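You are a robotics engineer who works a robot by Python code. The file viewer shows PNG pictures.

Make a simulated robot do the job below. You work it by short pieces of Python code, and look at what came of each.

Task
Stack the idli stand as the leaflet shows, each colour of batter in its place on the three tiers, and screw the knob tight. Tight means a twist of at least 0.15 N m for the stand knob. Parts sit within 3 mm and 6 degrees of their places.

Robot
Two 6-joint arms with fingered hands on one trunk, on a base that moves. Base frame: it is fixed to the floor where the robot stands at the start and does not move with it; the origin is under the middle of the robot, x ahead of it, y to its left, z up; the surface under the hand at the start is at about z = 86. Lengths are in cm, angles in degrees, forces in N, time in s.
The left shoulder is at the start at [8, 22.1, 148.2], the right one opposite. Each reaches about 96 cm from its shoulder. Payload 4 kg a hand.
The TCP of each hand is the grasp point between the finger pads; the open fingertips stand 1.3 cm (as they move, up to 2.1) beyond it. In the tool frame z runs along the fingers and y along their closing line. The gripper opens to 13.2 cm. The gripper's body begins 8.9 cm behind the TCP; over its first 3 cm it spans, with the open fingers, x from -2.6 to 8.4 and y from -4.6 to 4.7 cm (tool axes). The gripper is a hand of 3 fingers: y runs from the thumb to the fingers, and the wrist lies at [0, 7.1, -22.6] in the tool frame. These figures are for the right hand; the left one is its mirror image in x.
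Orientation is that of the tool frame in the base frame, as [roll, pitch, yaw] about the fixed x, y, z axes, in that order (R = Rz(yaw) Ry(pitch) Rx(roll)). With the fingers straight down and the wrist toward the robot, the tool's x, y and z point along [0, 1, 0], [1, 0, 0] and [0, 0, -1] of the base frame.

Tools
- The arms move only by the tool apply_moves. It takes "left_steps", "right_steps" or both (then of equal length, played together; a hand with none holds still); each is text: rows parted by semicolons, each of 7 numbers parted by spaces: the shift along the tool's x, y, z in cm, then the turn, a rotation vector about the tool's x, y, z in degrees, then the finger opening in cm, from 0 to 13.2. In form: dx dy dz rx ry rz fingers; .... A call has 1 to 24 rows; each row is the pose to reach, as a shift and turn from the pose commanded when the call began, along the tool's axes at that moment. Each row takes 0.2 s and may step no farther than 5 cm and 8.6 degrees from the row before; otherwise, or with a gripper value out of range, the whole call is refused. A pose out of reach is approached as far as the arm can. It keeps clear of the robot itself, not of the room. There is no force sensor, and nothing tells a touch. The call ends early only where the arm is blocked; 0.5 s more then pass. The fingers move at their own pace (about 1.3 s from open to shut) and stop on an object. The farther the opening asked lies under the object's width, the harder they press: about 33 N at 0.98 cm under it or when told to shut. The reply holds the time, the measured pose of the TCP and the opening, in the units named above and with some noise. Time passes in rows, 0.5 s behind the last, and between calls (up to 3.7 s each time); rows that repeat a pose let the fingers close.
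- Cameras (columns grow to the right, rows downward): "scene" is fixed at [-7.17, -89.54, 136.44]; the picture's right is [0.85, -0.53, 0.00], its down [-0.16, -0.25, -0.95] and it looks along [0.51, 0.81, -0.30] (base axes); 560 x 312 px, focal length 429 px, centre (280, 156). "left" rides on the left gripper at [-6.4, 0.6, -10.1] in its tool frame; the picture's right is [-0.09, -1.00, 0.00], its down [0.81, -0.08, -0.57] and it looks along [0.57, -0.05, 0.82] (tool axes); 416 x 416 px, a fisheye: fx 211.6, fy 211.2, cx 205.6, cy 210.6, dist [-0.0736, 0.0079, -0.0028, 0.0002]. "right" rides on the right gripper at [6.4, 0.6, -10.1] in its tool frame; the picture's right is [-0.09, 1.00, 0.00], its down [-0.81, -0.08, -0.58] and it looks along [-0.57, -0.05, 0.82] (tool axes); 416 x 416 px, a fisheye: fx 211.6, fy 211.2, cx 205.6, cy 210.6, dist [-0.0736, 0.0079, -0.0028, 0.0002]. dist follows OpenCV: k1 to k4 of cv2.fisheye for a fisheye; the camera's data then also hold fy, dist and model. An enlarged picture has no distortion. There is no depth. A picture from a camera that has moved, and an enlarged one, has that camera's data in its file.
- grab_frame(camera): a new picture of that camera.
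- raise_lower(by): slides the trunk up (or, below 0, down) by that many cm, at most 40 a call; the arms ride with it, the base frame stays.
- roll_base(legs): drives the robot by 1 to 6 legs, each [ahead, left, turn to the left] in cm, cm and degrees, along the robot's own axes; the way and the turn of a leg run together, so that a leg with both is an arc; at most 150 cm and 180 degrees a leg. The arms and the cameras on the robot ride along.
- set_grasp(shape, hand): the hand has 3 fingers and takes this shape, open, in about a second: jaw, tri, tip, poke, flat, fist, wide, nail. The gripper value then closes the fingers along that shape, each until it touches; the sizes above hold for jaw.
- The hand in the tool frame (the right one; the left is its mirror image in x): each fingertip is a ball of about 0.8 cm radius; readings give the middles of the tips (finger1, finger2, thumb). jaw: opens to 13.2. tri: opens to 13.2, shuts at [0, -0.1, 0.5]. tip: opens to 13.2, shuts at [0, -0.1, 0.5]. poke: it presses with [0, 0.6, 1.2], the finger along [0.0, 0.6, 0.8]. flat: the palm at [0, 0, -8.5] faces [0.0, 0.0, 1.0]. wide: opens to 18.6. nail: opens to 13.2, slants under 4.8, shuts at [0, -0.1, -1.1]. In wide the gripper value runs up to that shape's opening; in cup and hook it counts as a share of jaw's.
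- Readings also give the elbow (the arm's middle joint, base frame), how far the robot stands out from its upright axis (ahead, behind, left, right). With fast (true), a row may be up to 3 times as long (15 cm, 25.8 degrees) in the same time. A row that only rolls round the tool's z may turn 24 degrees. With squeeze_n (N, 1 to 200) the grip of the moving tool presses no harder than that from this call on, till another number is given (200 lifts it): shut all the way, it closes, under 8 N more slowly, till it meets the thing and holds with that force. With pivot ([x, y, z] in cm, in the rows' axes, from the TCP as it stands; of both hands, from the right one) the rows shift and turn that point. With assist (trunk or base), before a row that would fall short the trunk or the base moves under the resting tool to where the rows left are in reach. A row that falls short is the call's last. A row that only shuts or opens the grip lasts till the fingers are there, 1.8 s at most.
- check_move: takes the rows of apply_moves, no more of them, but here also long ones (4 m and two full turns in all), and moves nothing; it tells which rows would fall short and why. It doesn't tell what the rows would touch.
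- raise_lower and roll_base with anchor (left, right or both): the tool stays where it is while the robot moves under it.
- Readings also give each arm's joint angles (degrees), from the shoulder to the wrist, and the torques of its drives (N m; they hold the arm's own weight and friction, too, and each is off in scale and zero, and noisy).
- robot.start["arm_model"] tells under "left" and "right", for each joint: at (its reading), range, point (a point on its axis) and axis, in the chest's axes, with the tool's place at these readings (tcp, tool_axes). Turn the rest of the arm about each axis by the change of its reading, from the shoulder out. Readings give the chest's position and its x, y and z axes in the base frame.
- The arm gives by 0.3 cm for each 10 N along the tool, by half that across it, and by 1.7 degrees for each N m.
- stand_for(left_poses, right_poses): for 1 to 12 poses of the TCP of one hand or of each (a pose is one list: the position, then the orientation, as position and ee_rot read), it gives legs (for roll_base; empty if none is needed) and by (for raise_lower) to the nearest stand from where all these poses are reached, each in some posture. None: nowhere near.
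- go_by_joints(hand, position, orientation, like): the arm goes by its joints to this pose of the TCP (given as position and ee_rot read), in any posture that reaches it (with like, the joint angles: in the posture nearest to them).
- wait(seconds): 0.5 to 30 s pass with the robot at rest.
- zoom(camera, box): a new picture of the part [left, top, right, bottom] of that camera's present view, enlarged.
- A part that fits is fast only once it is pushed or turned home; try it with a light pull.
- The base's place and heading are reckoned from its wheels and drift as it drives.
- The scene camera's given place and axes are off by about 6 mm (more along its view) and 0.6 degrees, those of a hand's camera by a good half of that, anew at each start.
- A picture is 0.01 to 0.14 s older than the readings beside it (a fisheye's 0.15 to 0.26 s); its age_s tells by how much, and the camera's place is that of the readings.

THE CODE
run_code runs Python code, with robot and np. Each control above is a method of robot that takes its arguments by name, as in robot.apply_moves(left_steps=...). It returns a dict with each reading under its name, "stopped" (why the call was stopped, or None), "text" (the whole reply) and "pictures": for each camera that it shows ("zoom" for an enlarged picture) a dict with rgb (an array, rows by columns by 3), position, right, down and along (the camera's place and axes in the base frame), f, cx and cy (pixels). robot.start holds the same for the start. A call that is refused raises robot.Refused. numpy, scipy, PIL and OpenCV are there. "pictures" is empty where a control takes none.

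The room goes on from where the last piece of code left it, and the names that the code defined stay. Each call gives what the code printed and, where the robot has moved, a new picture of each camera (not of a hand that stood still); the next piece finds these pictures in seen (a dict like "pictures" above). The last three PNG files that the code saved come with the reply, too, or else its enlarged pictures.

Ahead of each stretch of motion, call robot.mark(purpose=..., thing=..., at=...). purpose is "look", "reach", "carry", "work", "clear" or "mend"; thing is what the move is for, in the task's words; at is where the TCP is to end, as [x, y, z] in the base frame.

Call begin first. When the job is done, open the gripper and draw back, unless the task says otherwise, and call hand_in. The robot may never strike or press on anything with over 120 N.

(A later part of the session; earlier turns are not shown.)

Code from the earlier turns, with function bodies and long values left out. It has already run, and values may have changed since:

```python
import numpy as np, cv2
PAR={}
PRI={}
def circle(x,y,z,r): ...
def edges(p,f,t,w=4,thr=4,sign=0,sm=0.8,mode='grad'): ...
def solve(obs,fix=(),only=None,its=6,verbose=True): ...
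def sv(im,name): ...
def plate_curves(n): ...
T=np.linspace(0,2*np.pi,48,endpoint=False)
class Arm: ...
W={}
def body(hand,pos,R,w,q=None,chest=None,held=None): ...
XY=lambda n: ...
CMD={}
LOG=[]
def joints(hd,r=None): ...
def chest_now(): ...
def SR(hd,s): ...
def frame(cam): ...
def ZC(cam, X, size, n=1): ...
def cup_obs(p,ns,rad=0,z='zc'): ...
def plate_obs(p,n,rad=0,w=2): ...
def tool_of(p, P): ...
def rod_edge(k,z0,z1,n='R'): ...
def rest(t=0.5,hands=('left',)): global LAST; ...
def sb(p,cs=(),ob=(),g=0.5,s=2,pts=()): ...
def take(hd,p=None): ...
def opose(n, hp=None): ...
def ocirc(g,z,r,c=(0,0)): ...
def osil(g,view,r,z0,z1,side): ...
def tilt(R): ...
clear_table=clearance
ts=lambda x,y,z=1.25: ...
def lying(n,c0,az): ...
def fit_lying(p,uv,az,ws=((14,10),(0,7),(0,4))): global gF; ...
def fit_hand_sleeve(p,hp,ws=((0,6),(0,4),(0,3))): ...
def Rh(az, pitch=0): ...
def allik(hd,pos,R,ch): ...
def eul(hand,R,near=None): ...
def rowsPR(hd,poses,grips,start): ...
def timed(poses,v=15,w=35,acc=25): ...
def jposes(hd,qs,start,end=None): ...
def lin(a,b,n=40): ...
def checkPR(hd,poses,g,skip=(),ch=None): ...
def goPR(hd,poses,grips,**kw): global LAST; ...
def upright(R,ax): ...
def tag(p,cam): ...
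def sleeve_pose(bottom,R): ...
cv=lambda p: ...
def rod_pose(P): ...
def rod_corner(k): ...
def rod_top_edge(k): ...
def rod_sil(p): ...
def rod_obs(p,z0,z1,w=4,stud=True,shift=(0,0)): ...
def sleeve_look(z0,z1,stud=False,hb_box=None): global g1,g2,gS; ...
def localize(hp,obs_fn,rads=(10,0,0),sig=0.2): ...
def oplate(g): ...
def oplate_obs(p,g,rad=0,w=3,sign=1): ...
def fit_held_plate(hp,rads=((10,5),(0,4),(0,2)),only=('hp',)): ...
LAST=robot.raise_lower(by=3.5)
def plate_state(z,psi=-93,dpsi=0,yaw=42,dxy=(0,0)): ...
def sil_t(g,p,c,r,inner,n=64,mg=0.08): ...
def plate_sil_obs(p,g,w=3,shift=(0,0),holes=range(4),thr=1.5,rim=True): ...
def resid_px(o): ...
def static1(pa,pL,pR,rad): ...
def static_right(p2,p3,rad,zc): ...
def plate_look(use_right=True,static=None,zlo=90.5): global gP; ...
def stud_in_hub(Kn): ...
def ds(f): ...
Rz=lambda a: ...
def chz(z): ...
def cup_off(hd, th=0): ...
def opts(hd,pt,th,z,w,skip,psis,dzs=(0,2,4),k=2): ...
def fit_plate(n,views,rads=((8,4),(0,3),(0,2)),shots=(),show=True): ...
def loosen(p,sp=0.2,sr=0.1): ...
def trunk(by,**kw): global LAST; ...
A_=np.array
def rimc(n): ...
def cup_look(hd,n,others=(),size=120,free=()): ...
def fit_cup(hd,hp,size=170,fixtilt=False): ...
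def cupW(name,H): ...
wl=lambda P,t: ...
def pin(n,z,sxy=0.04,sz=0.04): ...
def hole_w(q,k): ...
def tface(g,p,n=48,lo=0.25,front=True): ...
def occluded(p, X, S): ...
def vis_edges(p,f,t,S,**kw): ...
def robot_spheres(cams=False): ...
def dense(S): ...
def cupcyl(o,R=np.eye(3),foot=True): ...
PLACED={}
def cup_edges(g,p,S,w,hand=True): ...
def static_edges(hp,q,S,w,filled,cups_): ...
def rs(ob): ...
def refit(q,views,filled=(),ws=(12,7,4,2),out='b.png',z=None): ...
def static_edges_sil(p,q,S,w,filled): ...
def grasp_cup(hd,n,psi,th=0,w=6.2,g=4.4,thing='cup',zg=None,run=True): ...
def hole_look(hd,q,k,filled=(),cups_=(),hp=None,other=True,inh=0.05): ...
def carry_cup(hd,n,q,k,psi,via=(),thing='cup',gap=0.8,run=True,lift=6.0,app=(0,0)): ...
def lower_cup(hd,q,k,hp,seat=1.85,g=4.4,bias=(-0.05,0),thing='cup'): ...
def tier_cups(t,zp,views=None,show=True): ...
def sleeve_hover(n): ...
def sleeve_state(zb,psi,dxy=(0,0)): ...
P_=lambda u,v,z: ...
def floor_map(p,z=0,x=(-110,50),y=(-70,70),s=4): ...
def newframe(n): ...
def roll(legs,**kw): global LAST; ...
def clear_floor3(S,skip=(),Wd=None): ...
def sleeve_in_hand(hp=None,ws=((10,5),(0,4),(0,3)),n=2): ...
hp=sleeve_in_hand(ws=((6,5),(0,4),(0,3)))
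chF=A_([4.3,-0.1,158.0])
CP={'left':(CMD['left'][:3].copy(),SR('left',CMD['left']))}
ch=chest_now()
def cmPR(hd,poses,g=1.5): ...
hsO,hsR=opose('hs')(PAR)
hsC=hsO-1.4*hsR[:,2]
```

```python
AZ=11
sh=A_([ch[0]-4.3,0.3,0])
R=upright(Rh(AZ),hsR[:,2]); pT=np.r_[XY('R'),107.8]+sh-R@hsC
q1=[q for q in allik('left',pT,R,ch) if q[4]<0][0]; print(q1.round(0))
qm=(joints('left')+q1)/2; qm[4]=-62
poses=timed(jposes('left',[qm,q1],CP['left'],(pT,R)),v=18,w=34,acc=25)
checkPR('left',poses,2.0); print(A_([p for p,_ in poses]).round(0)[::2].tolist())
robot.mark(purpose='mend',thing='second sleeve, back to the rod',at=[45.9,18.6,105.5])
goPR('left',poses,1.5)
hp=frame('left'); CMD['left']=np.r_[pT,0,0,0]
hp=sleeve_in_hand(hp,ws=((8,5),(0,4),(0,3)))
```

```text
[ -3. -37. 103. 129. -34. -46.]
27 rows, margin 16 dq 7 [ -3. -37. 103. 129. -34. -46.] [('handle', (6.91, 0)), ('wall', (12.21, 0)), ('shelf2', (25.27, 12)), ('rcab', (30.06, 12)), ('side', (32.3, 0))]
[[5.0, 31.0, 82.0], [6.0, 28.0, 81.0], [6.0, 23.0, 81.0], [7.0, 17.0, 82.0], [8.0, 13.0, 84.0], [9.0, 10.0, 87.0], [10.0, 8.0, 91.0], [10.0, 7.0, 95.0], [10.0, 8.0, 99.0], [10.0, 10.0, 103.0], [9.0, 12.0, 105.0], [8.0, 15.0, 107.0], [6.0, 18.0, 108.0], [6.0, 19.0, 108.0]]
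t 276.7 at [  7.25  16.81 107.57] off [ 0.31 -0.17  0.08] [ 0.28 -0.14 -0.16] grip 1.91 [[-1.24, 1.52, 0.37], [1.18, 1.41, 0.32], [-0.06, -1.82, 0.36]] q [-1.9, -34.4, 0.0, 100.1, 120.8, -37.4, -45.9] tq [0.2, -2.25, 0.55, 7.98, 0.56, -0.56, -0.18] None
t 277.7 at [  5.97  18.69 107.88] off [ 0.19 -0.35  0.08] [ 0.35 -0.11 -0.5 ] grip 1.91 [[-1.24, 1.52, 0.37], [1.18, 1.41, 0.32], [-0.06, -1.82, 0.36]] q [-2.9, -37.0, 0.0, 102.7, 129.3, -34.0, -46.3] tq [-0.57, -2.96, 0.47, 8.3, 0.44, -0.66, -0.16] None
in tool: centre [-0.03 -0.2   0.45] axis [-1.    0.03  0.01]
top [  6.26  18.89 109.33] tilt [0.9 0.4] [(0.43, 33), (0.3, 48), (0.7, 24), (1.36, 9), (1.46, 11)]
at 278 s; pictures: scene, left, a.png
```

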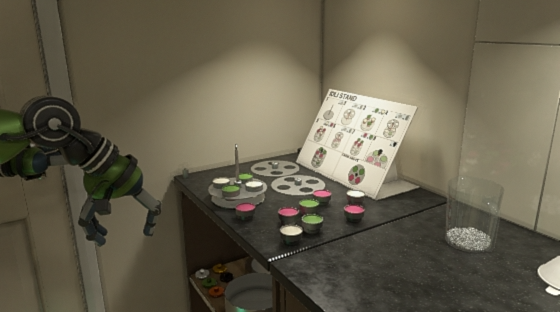

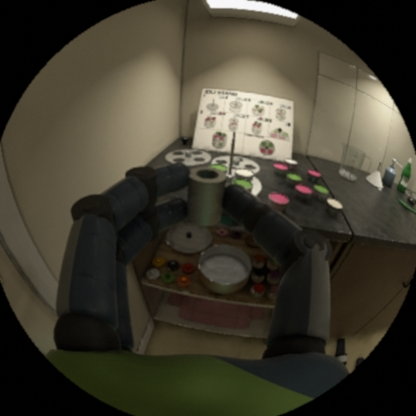

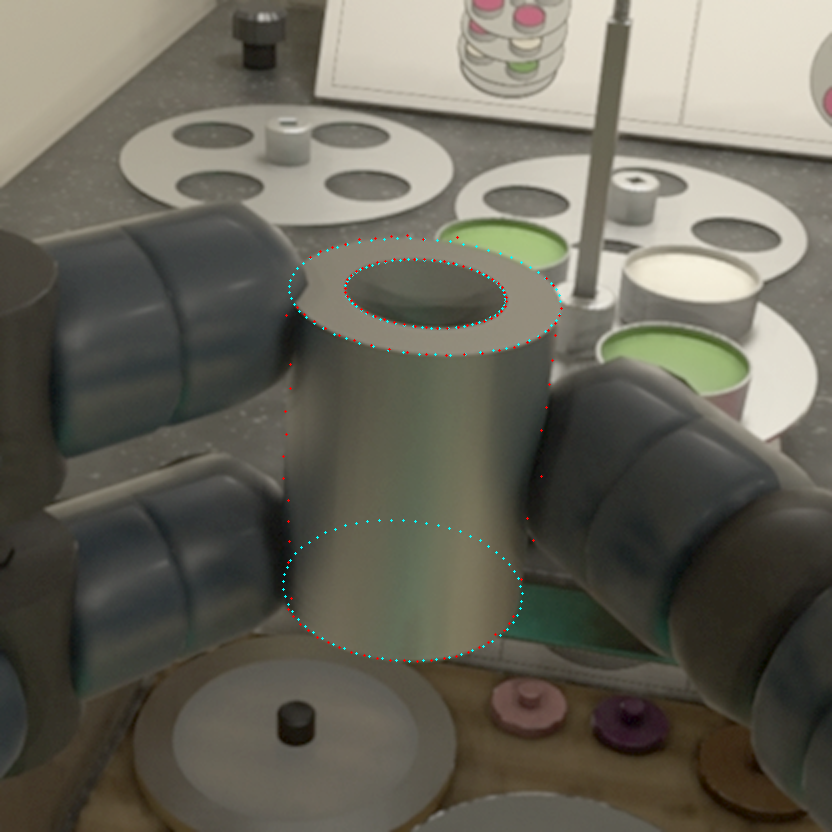

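```python
KN=A_([85.15,41.75,88.0]); zk=ZC('left',KN,16,4); sv(sb(zk,g=0.45,s=2),'c.png'); KNZ=[zk]
r=roll([[40.1,0.3,0.4]])
newframe('od5'); clearance=clear_table
rest()
pR=frame('right'); pL=frame('left')
cups_now=[n for n in ('p1','p2','p3','p4','g2','g3','c2','c3') if n in W]
cs=[rimc(n) for n in cups_now]+plate_curves('A')+plate_curves('B')
sv(np.hstack([sb(pL,cs,g=0.6,s=2),sb(pR,cs,g=0.6,s=2)]),'a.png')
```

```text
t 280.8 base [3.81, 0.21, -1.0] stopped None
t 281.3 left at [ 45.74  18.75 107.97  14.5  -88.4  -86.  ] off [ 39.96  -0.29   0.17  14.5  -88.4  -86.  ] grip 1.87 tips [[-1.24, 1.52, 0.37], [1.16, 1.53, 0.55], [0.02, -1.82, 0.41]] q [-2.8, -37.0, 0.0, 102.8, 129.2, -34.1, -46.2] tq [0.03, -2.74, 0.6, 8.02, 0.42, -0.7, -0.14] chest [3.98, 0.27, 157.89] stopped None
at 281 s; pictures: scene, right, left, c.png, a.png
```

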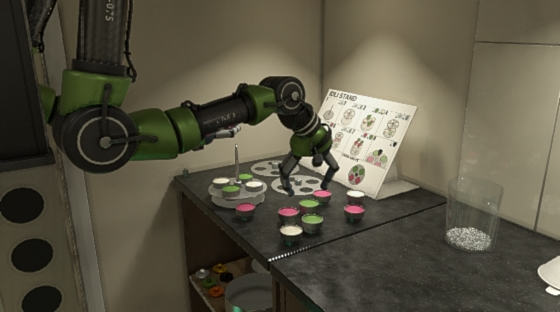

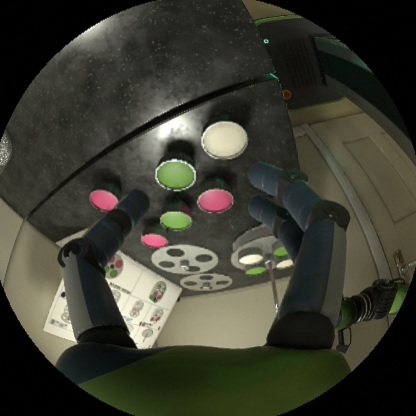

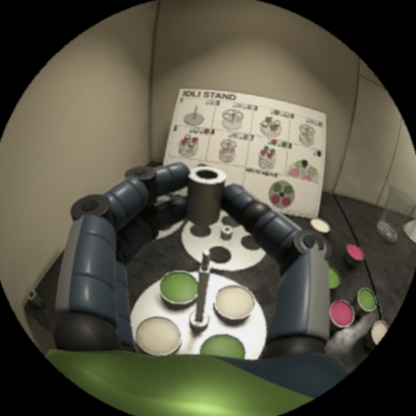

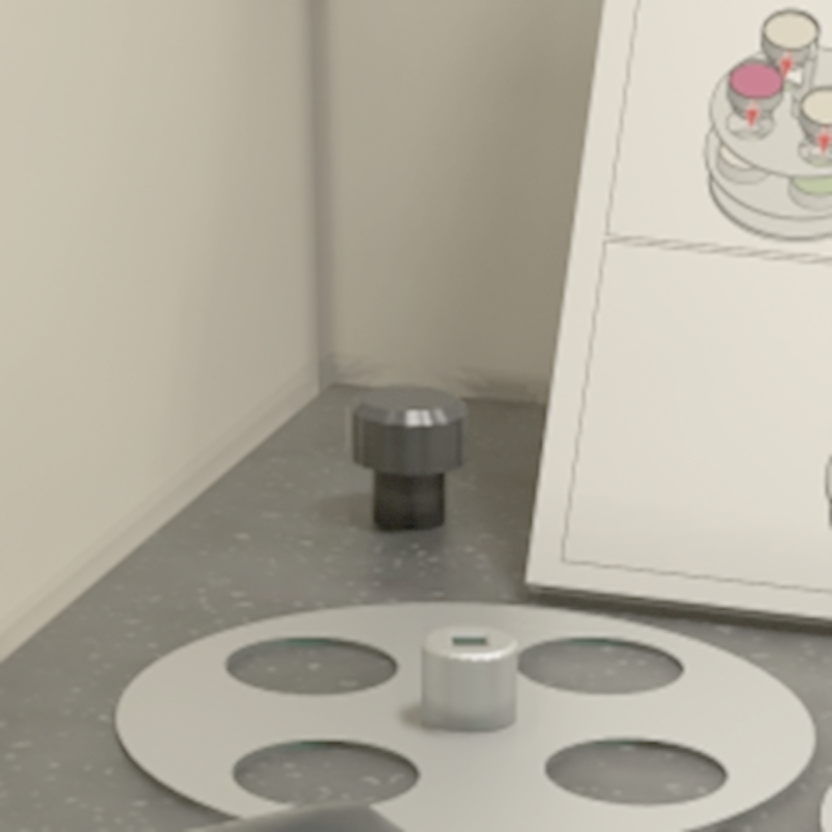

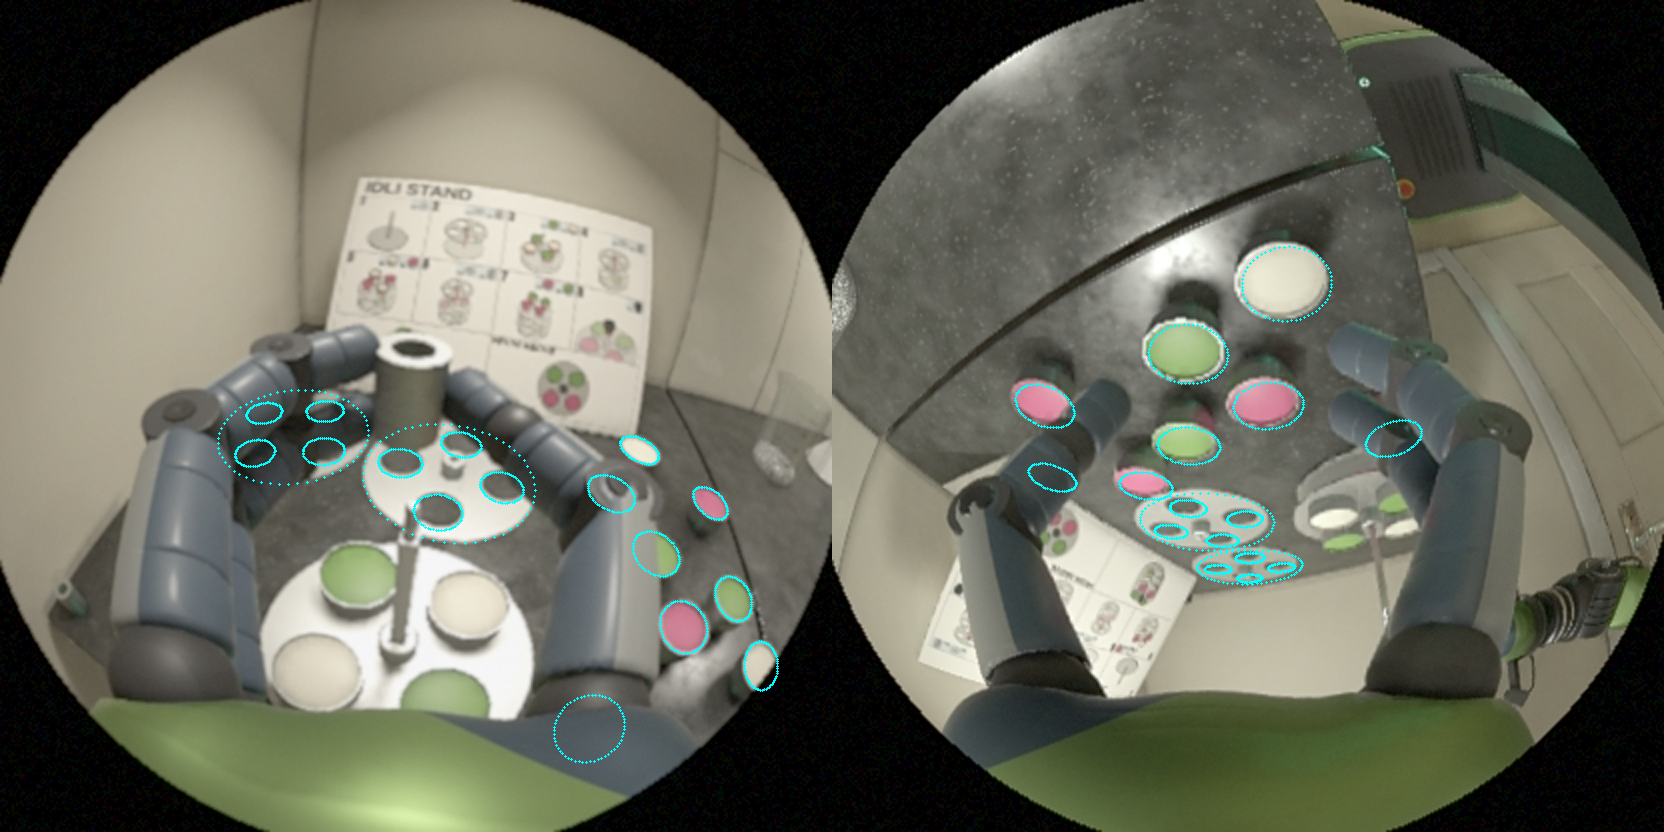

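```python
shots=[frame('right') for i in range(3)]+[frame('left') for i in range(3)]
for it,rad in enumerate((4,0,0)):
    ob=[]
    for p in shots:
        loosen(p,0.1,0.1)
        if p['cam']=='right': ob+=cup_obs(p,['c2','g3','p2','g2','p3'],rad)+plate_obs(p,'A',rad)
        else: ob+=cup_obs(p,['p2','g3','p4','c3'],min(rad,2))+plate_obs(p,'A',min(rad,2))+[edges(p,oplate(opose('q1'))[0],np.linspace(0,2*np.pi,96),w=2,sign=-1)]
    ob=[o for o in ob if o is not None]
    solve(ob,only=('od5',)+tuple(p['shot']+'_' for p in shots),verbose=it==2)
print([round(PAR['od5'+k],2) for k in 'xya'],[round(PAR['od3'+k],2) for k in 'xya'])
for p in shots: print(p['cam'],np.round([PAR[p['shot']+'_'+a+str(i)] for a in 'pr' for i in range(3)],2))
take('right',shots[0])
hp=sleeve_look(93,100.8,stud=True)
```

```text
median |res| px 0.21 n 1981
[np.float64(-0.28), np.float64(-0.24), np.float64(0.73)] [np.float64(-0.21), np.float64(0.16), np.float64(0.28)]
right [ 0.21  0.09 -0.09 -0.29  0.32  0.12]
right [ 0.21  0.09 -0.09 -0.29  0.32  0.12]
right [ 0.21  0.09 -0.09 -0.29  0.32  0.12]
left [ 0.12 -0.01  0.2  -0.23 -0.1   0.11]
left [ 0.12 -0.01  0.2  -0.23 -0.1   0.11]
left [ 0.12 -0.01  0.2  -0.23 -0.1   0.11]
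right true [ 45.37 -16.94 101.82 159.66  15.6    0.02] true-cmd [39.07  0.1   0.61  0.47  0.28  0.01]
sleeve bottom [  0.38   0.52 106.03] tilt [ 0.41 -0.22]
hsu=-0.97(0.09)  hsv=0.07(0.13)  hsx=-1.44(0.01)  hsy=-0.14(0.00)  hsz=0.44(0.01)  s94_p0=-0.04(0.03)  s94_p1=0.05(0.02)  s94_p2=0.87(0.01)  s94_r0=-0.20(0.10)  s94_r1=0.09(0.10)  s94_r2=-0.17(0.10)
at 281 s; pictures: b.png, c.png
```

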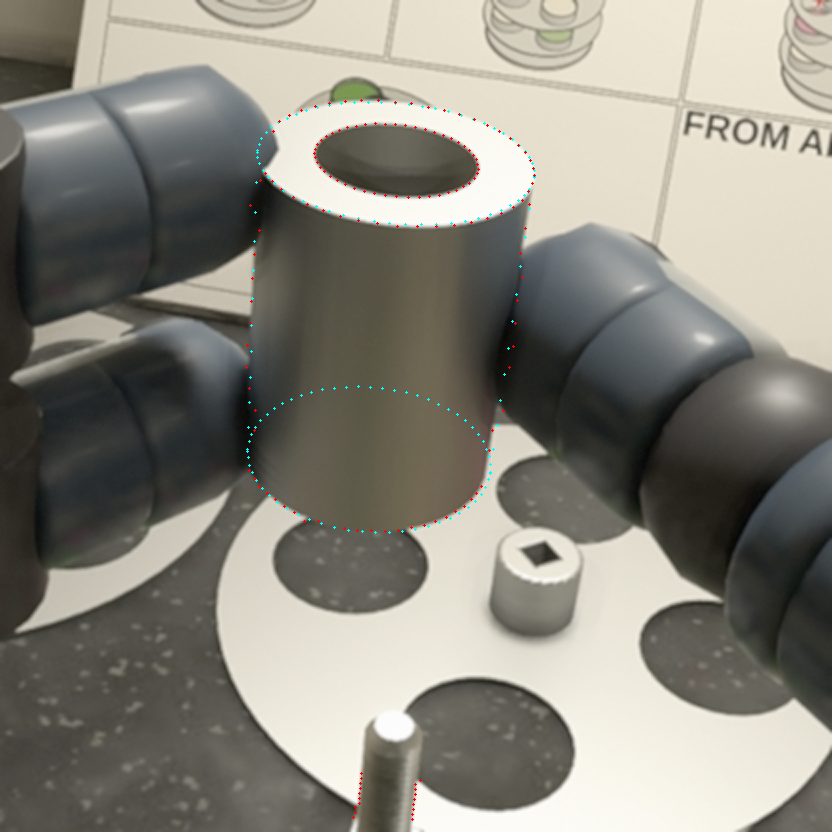

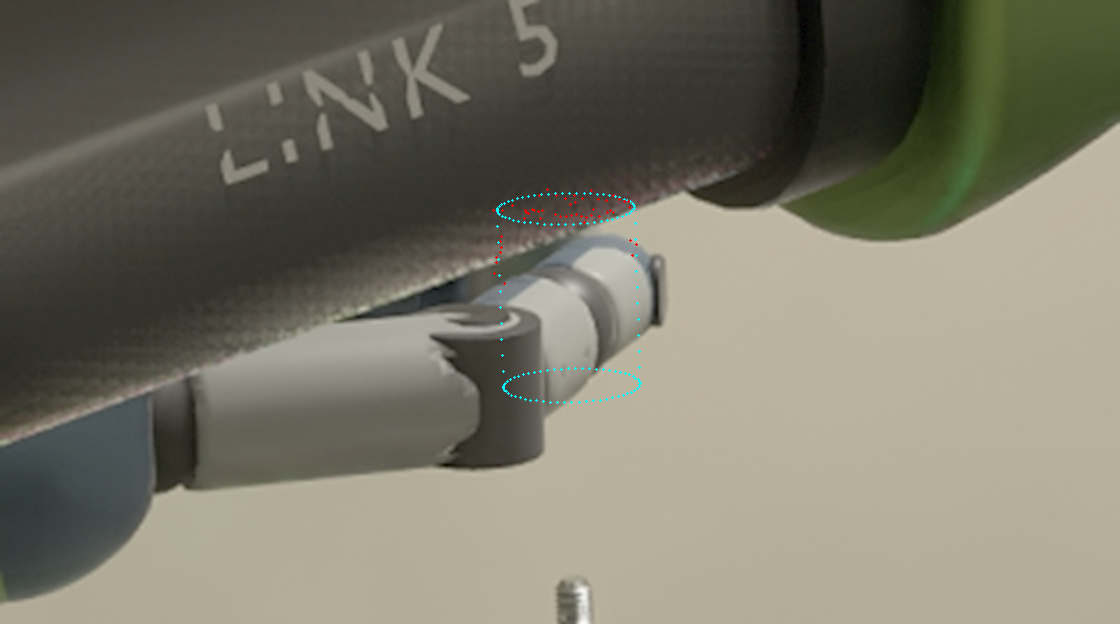

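```python
print(ds(rod_edge)); print(ds(rod_obs)); print(ds(rod_sil)); print(ds(rod_top_edge)); print(ds(rod_pose)); print([round(PAR[k],2) for k in ('zsh','ztop','rst','rd','Ra','Hh','rhub','Rx','Ry')])
def own_spheres(hd,s=None):
    p,R=s if s is not None else (CMD[hd][:3],SR(hd,CMD[hd]))
    Sa=body(hd,p,R,LAST[hd+'_grip_width'],joints(hd),chest_now()); Sa[:27,3]+=0.15; Sh=dense(Sa)
    palm=A_([np.r_[p+R@A_([x,y,-9.3]),1.2] for x in (-2,-1,0,1,2) for y in (-4,-3,-2,-1,0,1,2,3,4)])
    return np.r_[Sh[:27],Sh[len(Sa):],palm],Sh
def rod_localize(q,filled_t,held=None,ztop=None,hd='left',zr=None,extra=True):
    hp=frame(hd); s=loosen(hp,0.2,0.15)
    for a in 'pr':
        for i in range(3): PAR[s+'_'+a+str(i)]=0.
    gq=opose(q); zq=gq(PAR)[0][2]
    zr=zr or (zq+2.3,100.9)
    z=ZC(hd,np.r_[XY('R'),zr[1]-1.5],110,2)
    for w in (6,4,3):
        S,_=own_spheres(hd,tool_of(hp,PAR))
        if held is not None: S=np.r_[S,held(hp)]
        Sc=np.concatenate([cupcyl(v,foot=False) for v in PLACED.values()])
        Sr=A_([[PAR['Rx'],PAR['Ry'],zz,0.5] for zz in np.arange(zq+2,103,0.4)])
        ob=[vis_edges(hp,oplate(gq)[0],sil_t(gq,hp,(0,0),8.7,False,120),np.r_[S,Sc,Sr],w=max(2,w//2),thr=3)]
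        if extra:
            for n in 'AB':
                if n in W: ob+=[vis_edges(hp,c_,T,np.r_[S,Sc,Sr],w=2,thr=4) for c_ in plate_curves(n)]
            for n in ('p2','g3','p4','c3','p1','c2','g2','p3'):
                if n in W: ob.append(vis_edges(hp,rimc(n),T,S,w=2,mode='ridge',thr=1.5,sm=0.7))
        oz=[vis_edges(z,rod_edge(k,*zr),np.linspace(0,1,24),S,w=w,thr=2) for k in rod_sil(z)]
        oz+=[vis_edges(z,osil(rod_pose,z,'rst',101.35,102.8,sd),np.linspace(0,1,10),S,w=w,thr=2) for sd in (1,-1)]
        ob=[o for o in ob if o is not None]; oz=[o for o in oz if o is not None]
        solve(ob+oz,only=(s+'_',),verbose=False)
    print('static',rs(ob),'rod',rs(oz),'shot',np.round([PAR[s+'_'+a+str(i)] for a in 'pr' for i in range(3)],2))
    return hp,z,ob,oz
def sl_spheres(hp):
    o,R=opose('hs',hp)(PAR); return A_([np.r_[o-t*R[:,2],1.05] for t in (0.3,0.9,1.4,1.9,2.5)])
def thread_look(q,zr=None):
    hp,z,ob,oz=rod_localize(q,1,sl_spheres,zr=zr)
    g=opose('hs',hp); o_,R_=g(PAR); z2=ZC('left',o_-2.2*R_[:,2],110,2)
    g,os_=fit_hand_sleeve(z2,hp,((0,5),(0,4),(0,3))); os_=[x for x in os_ if x is not None]
    o_,R_=g(PAR); b=o_-PAR['Hs']*R_[:,2]
    print('sleeve bottom - rod',(b-np.r_[XY('R'),0]).round(2),'tilt',tilt(R_).round(1))
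    rc=[rod_edge(k,92,101.12) for k in range(4)]+[circle('Rx','Ry',103.08,0.22),circle('Rx','Ry',101.12,0.3)]
    cs=[ocirc(g,0,'rs'),ocirc(g,-2.8,'rs')]
    sv(np.hstack([sb(z,rc+cs,oz,g=0.6,s=2),sb(hp,oplate(opose(q))[:1],ob,g=0.6,s=2)]),'a.png')
    ps=ZC('scene',b,36,2); sv(sb(ps,rc+cs,g=0.7,s=2),'b.png')
    CP['left']=tool_of(hp,PAR)
    return hp
hp=thread_look('q1')
```

```text
vline + NULL k n <code object <lambda> at 0x7fcd781ad370, file "code27", line 13> k n <code object <lambda> at 0x7fcd781ad4d0, file "code27", line 13> z0, z1 ()
rod_sil + NULL p () k =k edges_s + NULL p rod_edge + NULL k, z0 z1 () np linspace + NULL|self 0 1 16 () shift, w 1 ('w', 'thr') () =o =k stud o (1, -1) s =s edges_s + NULL p osil + NULL rod_pose p 'rst' 0.5 1.4 s () TL shift, w 1 1.0 ('w', 'thr', 'sm') () =s += =o o =k =s
cor + NULL p () =q, q 'position' None 2 PAR 'Rx' PAR 'Ry' - =c np degrees + NULL|self np arctan2 + NULL|self c 1 c 0 () () =az np linalg norm + NULL|self c () =dist range + NULL 4 () k =k np sin + NULL|self np radians + NULL|self PAR 'Ra' 45 + 90 k * + az - () () dist PAR 'rd' np cos + NULL|self np radians + NULL|self PAR 'Ra' 45 + 90 k * + az - () () * - / =lat =k int + NULL np argmin + NULL|self lat () () int + NULL np argmax + NULL|self lat () () =k
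k <code object f at 0x7fcd7817b370, file "code71", line 6> =f False f =closed f
np array + NULL|self P 'Rx' P 'Ry' P 'zsh' () np eye + NULL|self 3 ()
[np.float64(101.12), np.float64(103.08), np.float64(0.26), np.float64(0.55), np.float64(-3.0), np.float64(1.91), 1.25, 45.91, 18.61]
static [(0.3, 34), (0.27, 18), (0.17, 10), (0.22, 28), (0.42, 34), (0.11, 12), (0.37, 4), (0.34, 21), (0.2, 23), (0.34, 24)] rod [(0.09, 18), (0.06, 21)] shot [-0.06  0.05  0.3  -0.2   0.16  0.07]
in tool: centre [-0.02 -0.15  0.48] axis [-1.    0.01 -0.01]
sleeve bottom - rod [ -0.04   0.5  106.35] tilt [-0. -1.]
at 281 s; pictures: a.png, b.png
```

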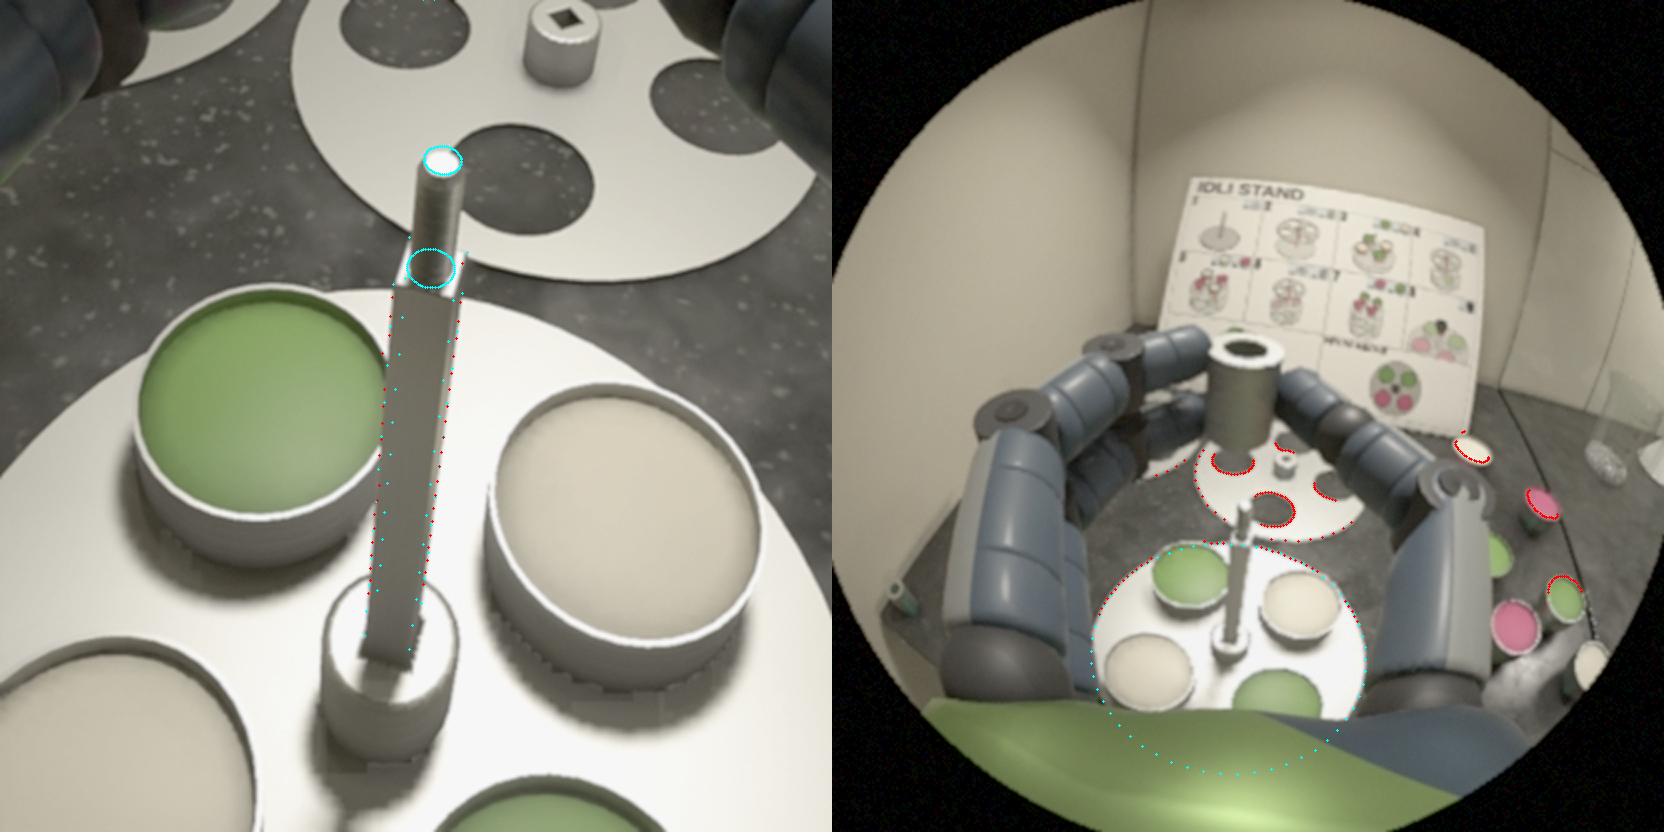

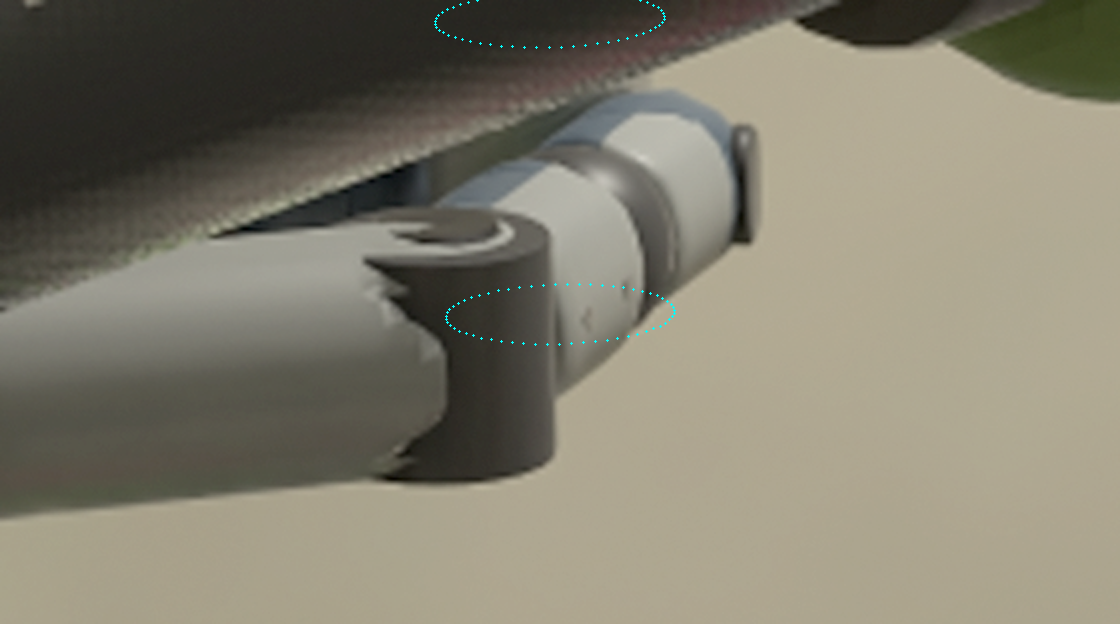

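```python
def sl_pose(zb,dxy=(0,0),level=True):
    o,R=opose('hs')(PAR); R0=CP['left'][1]
    Rt=upright(R0,R[:,2]) if level else R0
    return (np.r_[A_(XY('R'))+dxy,zb]-Rt@(o-PAR['Hs']*R[:,2]),Rt)
P1,P2=sl_pose(104.2),sl_pose(101.65)
poses=list(timed(lin(CP['left'],P1,20)+lin(P1,P2,20)[1:],v=4.5,acc=10))
print(A_([p for p,_ in poses]).round(2))
robot.mark(purpose='carry',thing='second sleeve',at=[45.5,18.6,94.8])
goPR('left',poses,1.5); rest()
hp=thread_look('q1')
```

```text
[[ 45.38  19.09 107.51]
 [ 45.39  18.97 106.98]
 [ 45.4   18.8  106.2 ]
 [ 45.41  18.66 105.4 ]
 [ 45.41  18.66 104.58]
 [ 45.41  18.66 103.79]
 [ 45.41  18.66 103.25]
 [ 45.41  18.66 103.02]]
t 283.4 at [ 45.87  18.18 103.22] off [ 0.46 -0.48  0.2 ] [ 0.16 -0.06 -0.64] grip 1.87 [[-1.24, 1.52, 0.37], [1.16, 1.53, 0.55], [0.02, -1.82, 0.41]] q [-5.7, -33.0, 0.0, 91.8, 140.3, -37.4, -57.1] tq [0.29, -1.61, 0.49, 7.21, 0.3, -0.91, -0.13] None
t 283.9 left at [ 45.88  18.2  103.21  44.6  -89.3  -55.9 ] off [ 40.1   -0.84  -4.59  44.6  -89.3  -55.9 ] grip 1.87 tips [[-1.24, 1.52, 0.37], [1.16, 1.53, 0.55], [0.02, -1.82, 0.41]] q [-5.6, -33.0, 0.0, 91.9, 140.2, -37.4, -57.0] tq [-0.16, -2.09, 0.58, 7.56, 0.34, -0.8, -0.16] chest [3.99, 0.28, 157.89] stopped None
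static [(0.32, 34), (0.22, 9), (0.55, 31), (0.16, 23), (0.14, 48), (0.39, 23), (0.48, 29), (0.25, 7), (0.24, 13), (0.78, 3)] rod [(0.15, 20), (0.07, 22)] shot [ 0.03 -0.01  0.15 -0.46  0.13  0.13]
in tool: centre [-0.03 -0.16  0.46] axis [-1.    0.01 -0.01]
sleeve bottom - rod [ -0.01  -0.04 101.72] tilt [0.4 0.2]
at 284 s; pictures: scene, left, a.png, b.png
```

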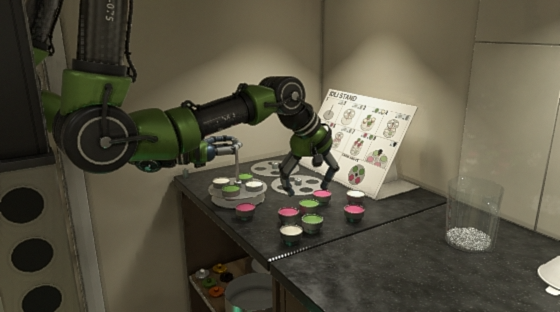

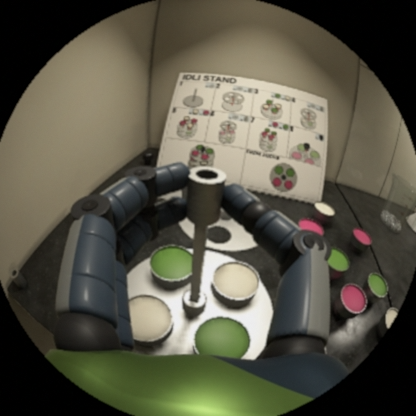

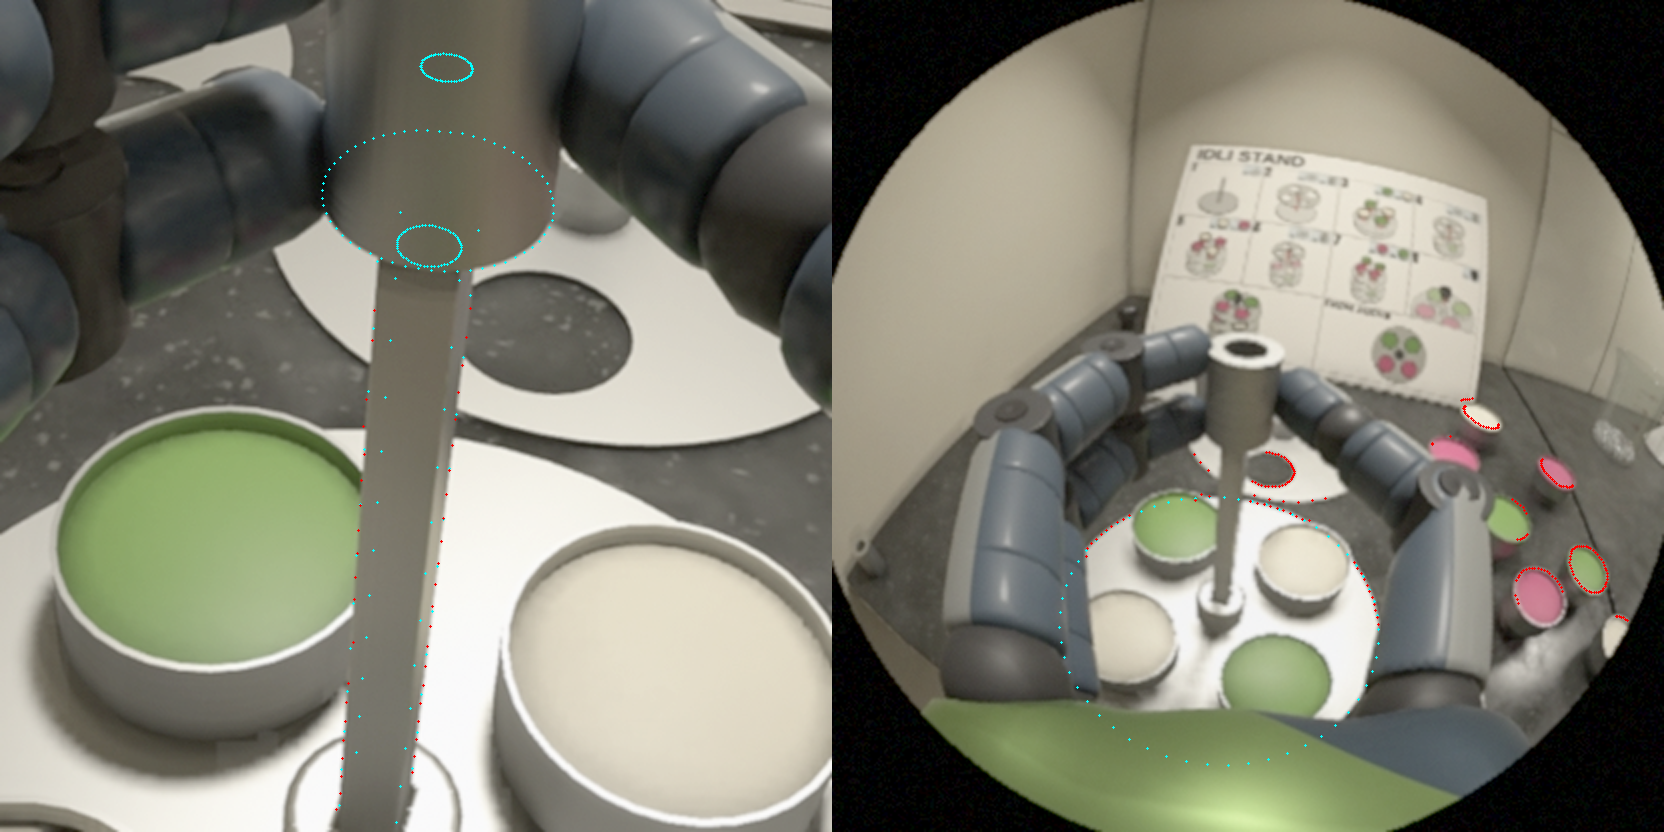

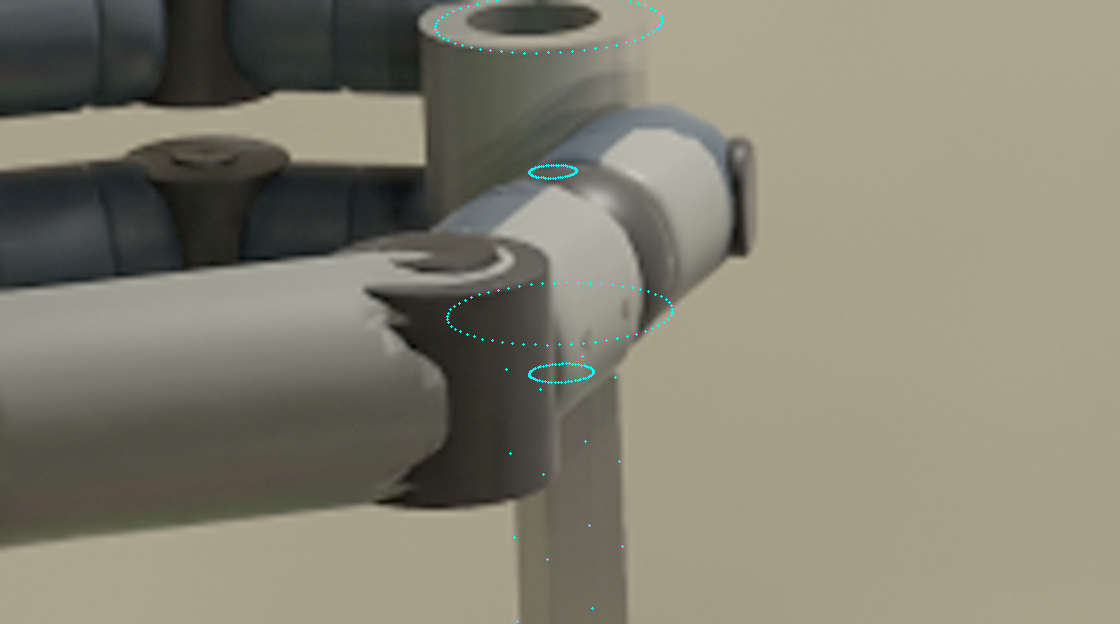

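```python
def thread_look(q,zr=None):
    hp,z,ob,oz=rod_localize(q,1,sl_spheres,zr=zr); s=hp['shot']
    g=opose('hs',hp); o_,R_=g(PAR); z2=ZC('left',o_-2.2*R_[:,2],110,2)
    g,os_=fit_hand_sleeve(z2,hp,((0,5),(0,4),(0,3))); os_=[x for x in os_ if x is not None]
    o_,R_=g(PAR)
    ps=ZC('scene',o_-[0,0,3],56,3)
    _,Sh=own_spheres('left',tool_of(hp,PAR)); Sr=dense(robot_spheres()[1]); S=np.r_[Sh,Sr]
    S[:,3]-=0.2
    PRI['Rx']=(45.91,0.03); PRI['Ry']=(18.61,0.03)
    for w in (9,5,3):
        o_,R_=g(PAR)
        osc=[edges(ps,ocirc(g,0,'rs'),T,w=w,thr=1.2),edges(ps,ocirc(g,0,'ri'),T,w=w,thr=2,sign=1)]+[vis_edges(ps,osil(g,ps,'rs',-0.1,-2.7,sd),np.linspace(0,1,20),S,w=w,thr=1.2) for sd in (1,-1)]
        zb=o_[2]-2.8
        orr=[vis_edges(ps,rod_edge(k,*((max(92.5,zb-6),min(100.9,zb-0.4)) if zb>96 else (zb+3.3,100.9))),np.linspace(0,1,20),S,w=3,thr=1.2) for k in rod_sil(ps)]
        osc=[x for x in osc if x is not None]; orr=[x for x in orr if x is not None]
        for x in osc+orr: x['sig']=0.3
        solve(ob+oz+os_+osc+orr,only=(s+'_','hs','Rx','Ry'),fix=('hsw',),verbose=False)
    o_,R_=g(PAR); b=o_-PAR['Hs']*R_[:,2]
    print('scene',rs(osc),rs(orr),'rod',np.round(XY('R'),2),'shot',np.round([PAR[s+'_'+a+str(i)] for a in 'pr' for i in range(3)],2))
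    print('sleeve bottom - rod',(b-np.r_[XY('R'),0]).round(2),'tilt',tilt(R_).round(1))
    rc=[rod_edge(k,92,101.12) for k in range(4)]+[circle('Rx','Ry',103.08,0.22),circle('Rx','Ry',101.12,0.3)]
    cs=[ocirc(g,0,'rs'),ocirc(g,-2.8,'rs')]
    sv(np.hstack([sb(z,rc+cs,oz,g=0.6,s=2),sb(z2,cs,os_,g=0.6,s=2)]),'a.png')
    sv(sb(ps,rc+cs,osc+orr,g=0.7,s=2),'b.png')
    CP['left']=tool_of(hp,PAR)
    return hp
hp=thread_look('q1')
```

```text
static [(0.32, 34), (0.22, 9), (0.55, 30), (0.15, 23), (0.14, 48), (0.41, 23), (0.5, 29), (0.24, 7), (0.29, 13), (0.83, 3)] rod [(0.18, 21), (0.08, 22)] shot [ 0.03 -0.01  0.15 -0.47  0.13  0.13]
in tool: centre [-0.03 -0.16  0.47] axis [-1.    0.01 -0.01]
scene [(0.19, 30), (0.16, 48), (0.87, 6), (0.39, 14)] [(0.14, 11), (0.15, 15)] rod [45.91 18.61] shot [ 0.08  0.08 -0.05 -0.27 -0.06  0.09]
sleeve bottom - rod [ -0.2   -0.08 101.81] tilt [0.  0.2]
at 284 s; pictures: a.png, b.png
```

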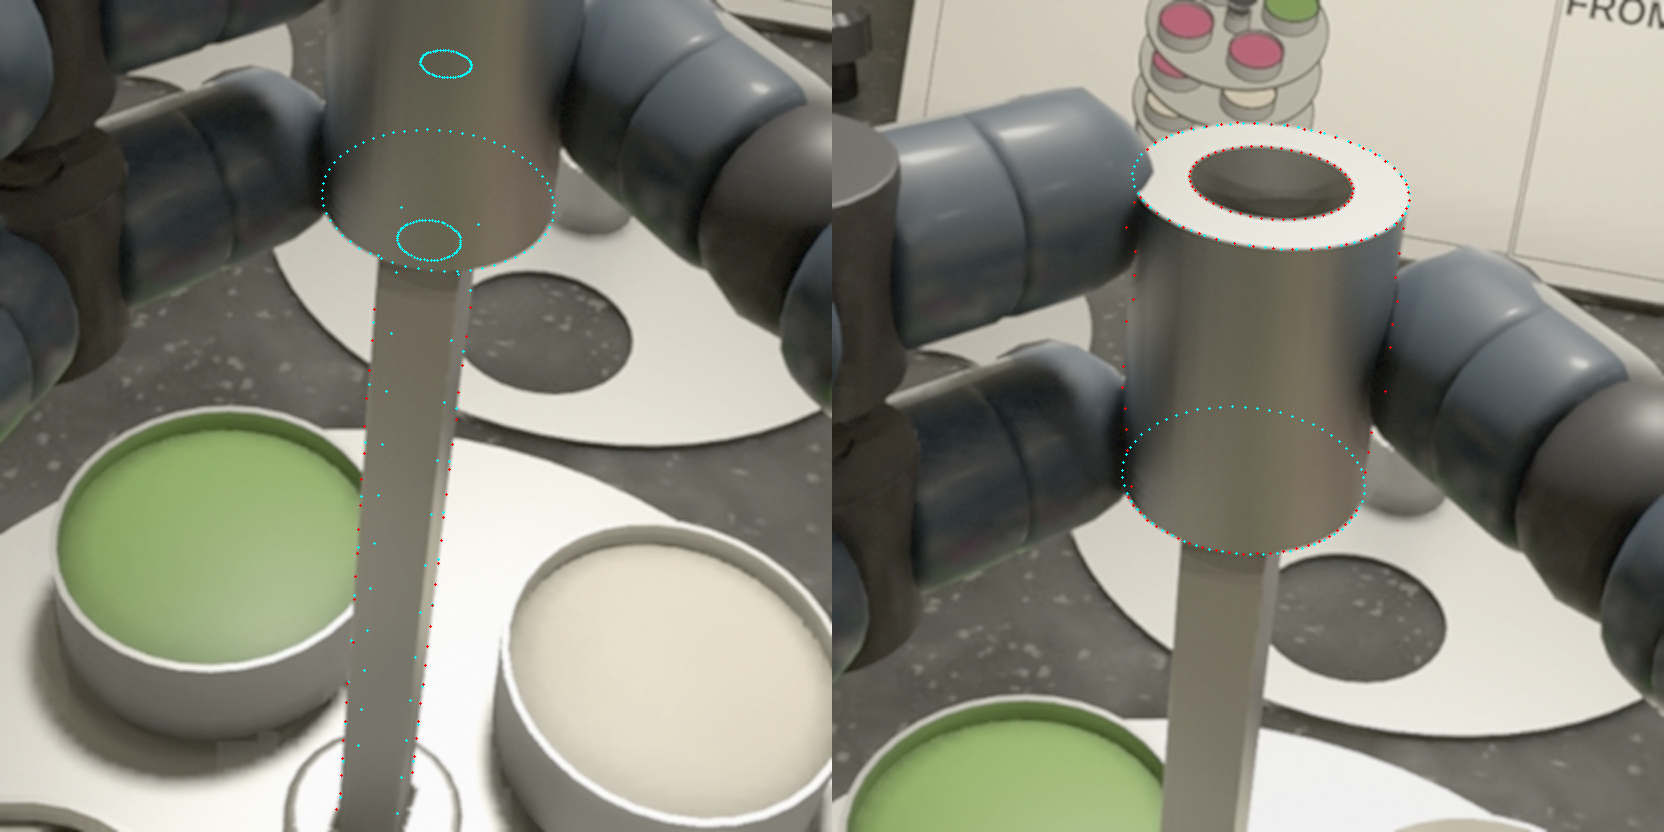

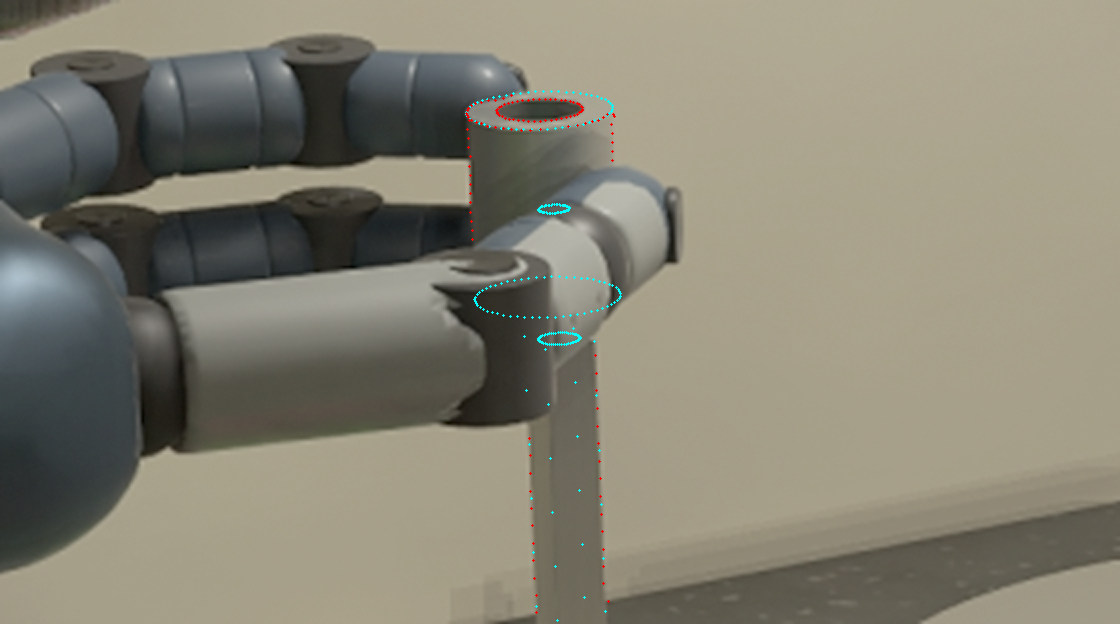

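```python
P1,P2=sl_pose(101.45,level=False),sl_pose(100.7,level=False)
poses=[(CP['left'][0]*0.35+P1[0]*0.65,P1[1]),P1,((P1[0]+P2[0])/2,P1[1]),P2]
goPR('left',poses,1.5); rest()
hp=thread_look('q1',zr=(92,99.8))
```

```text
t 285.1 at [ 46.16  18.27 102.14] off [ 0.72 -0.41  0.08] [ 0.01 -0.3  -0.86] grip 1.87 [[-1.24, 1.52, 0.37], [1.16, 1.53, 0.55], [-0.02, -1.91, 0.4]] q [-4.8, -31.6, 0.0, 89.1, 140.2, -38.9, -57.7] tq [0.57, -0.93, 0.62, 7.17, 0.46, -0.82, -0.15] None
t 285.6 left at [ 46.17  18.27 102.13  42.8  -89.3  -57.7 ] off [ 40.39  -0.77  -5.67  42.8  -89.3  -57.7 ] grip 1.87 tips [[-1.24, 1.52, 0.37], [1.16, 1.53, 0.55], [-0.02, -1.91, 0.4]] q [-4.8, -31.6, 0.0, 89.1, 140.2, -38.9, -57.6] tq [-0.03, -1.34, 0.36, 7.6, 0.43, -0.72, -0.11] chest [3.98, 0.26, 157.89] stopped None
static [(0.22, 24), (0.29, 7), (0.44, 28), (0.23, 27), (0.14, 48), (0.28, 23), (0.36, 23), (0.28, 11), (0.18, 20), (0.52, 25)] rod [(0.12, 23), (0.06, 23)] shot [-0.13  0.01  0.13 -0.53  0.12  0.05]
in tool: centre [-0.05 -0.17  0.43] axis [-1.    0.03  0.01]
scene [(0.19, 33), (0.15, 48), (0.77, 6), (0.38, 15)] [(0.13, 9), (0.19, 12)] rod [45.91 18.6 ] shot [-0.07  0.08 -0.05 -0.35 -0.09  0.01]
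sleeve bottom - rod [  0.07  -0.02 100.76] tilt [1.1 1. ]
at 286 s; pictures: scene, left, a.png, b.png
```

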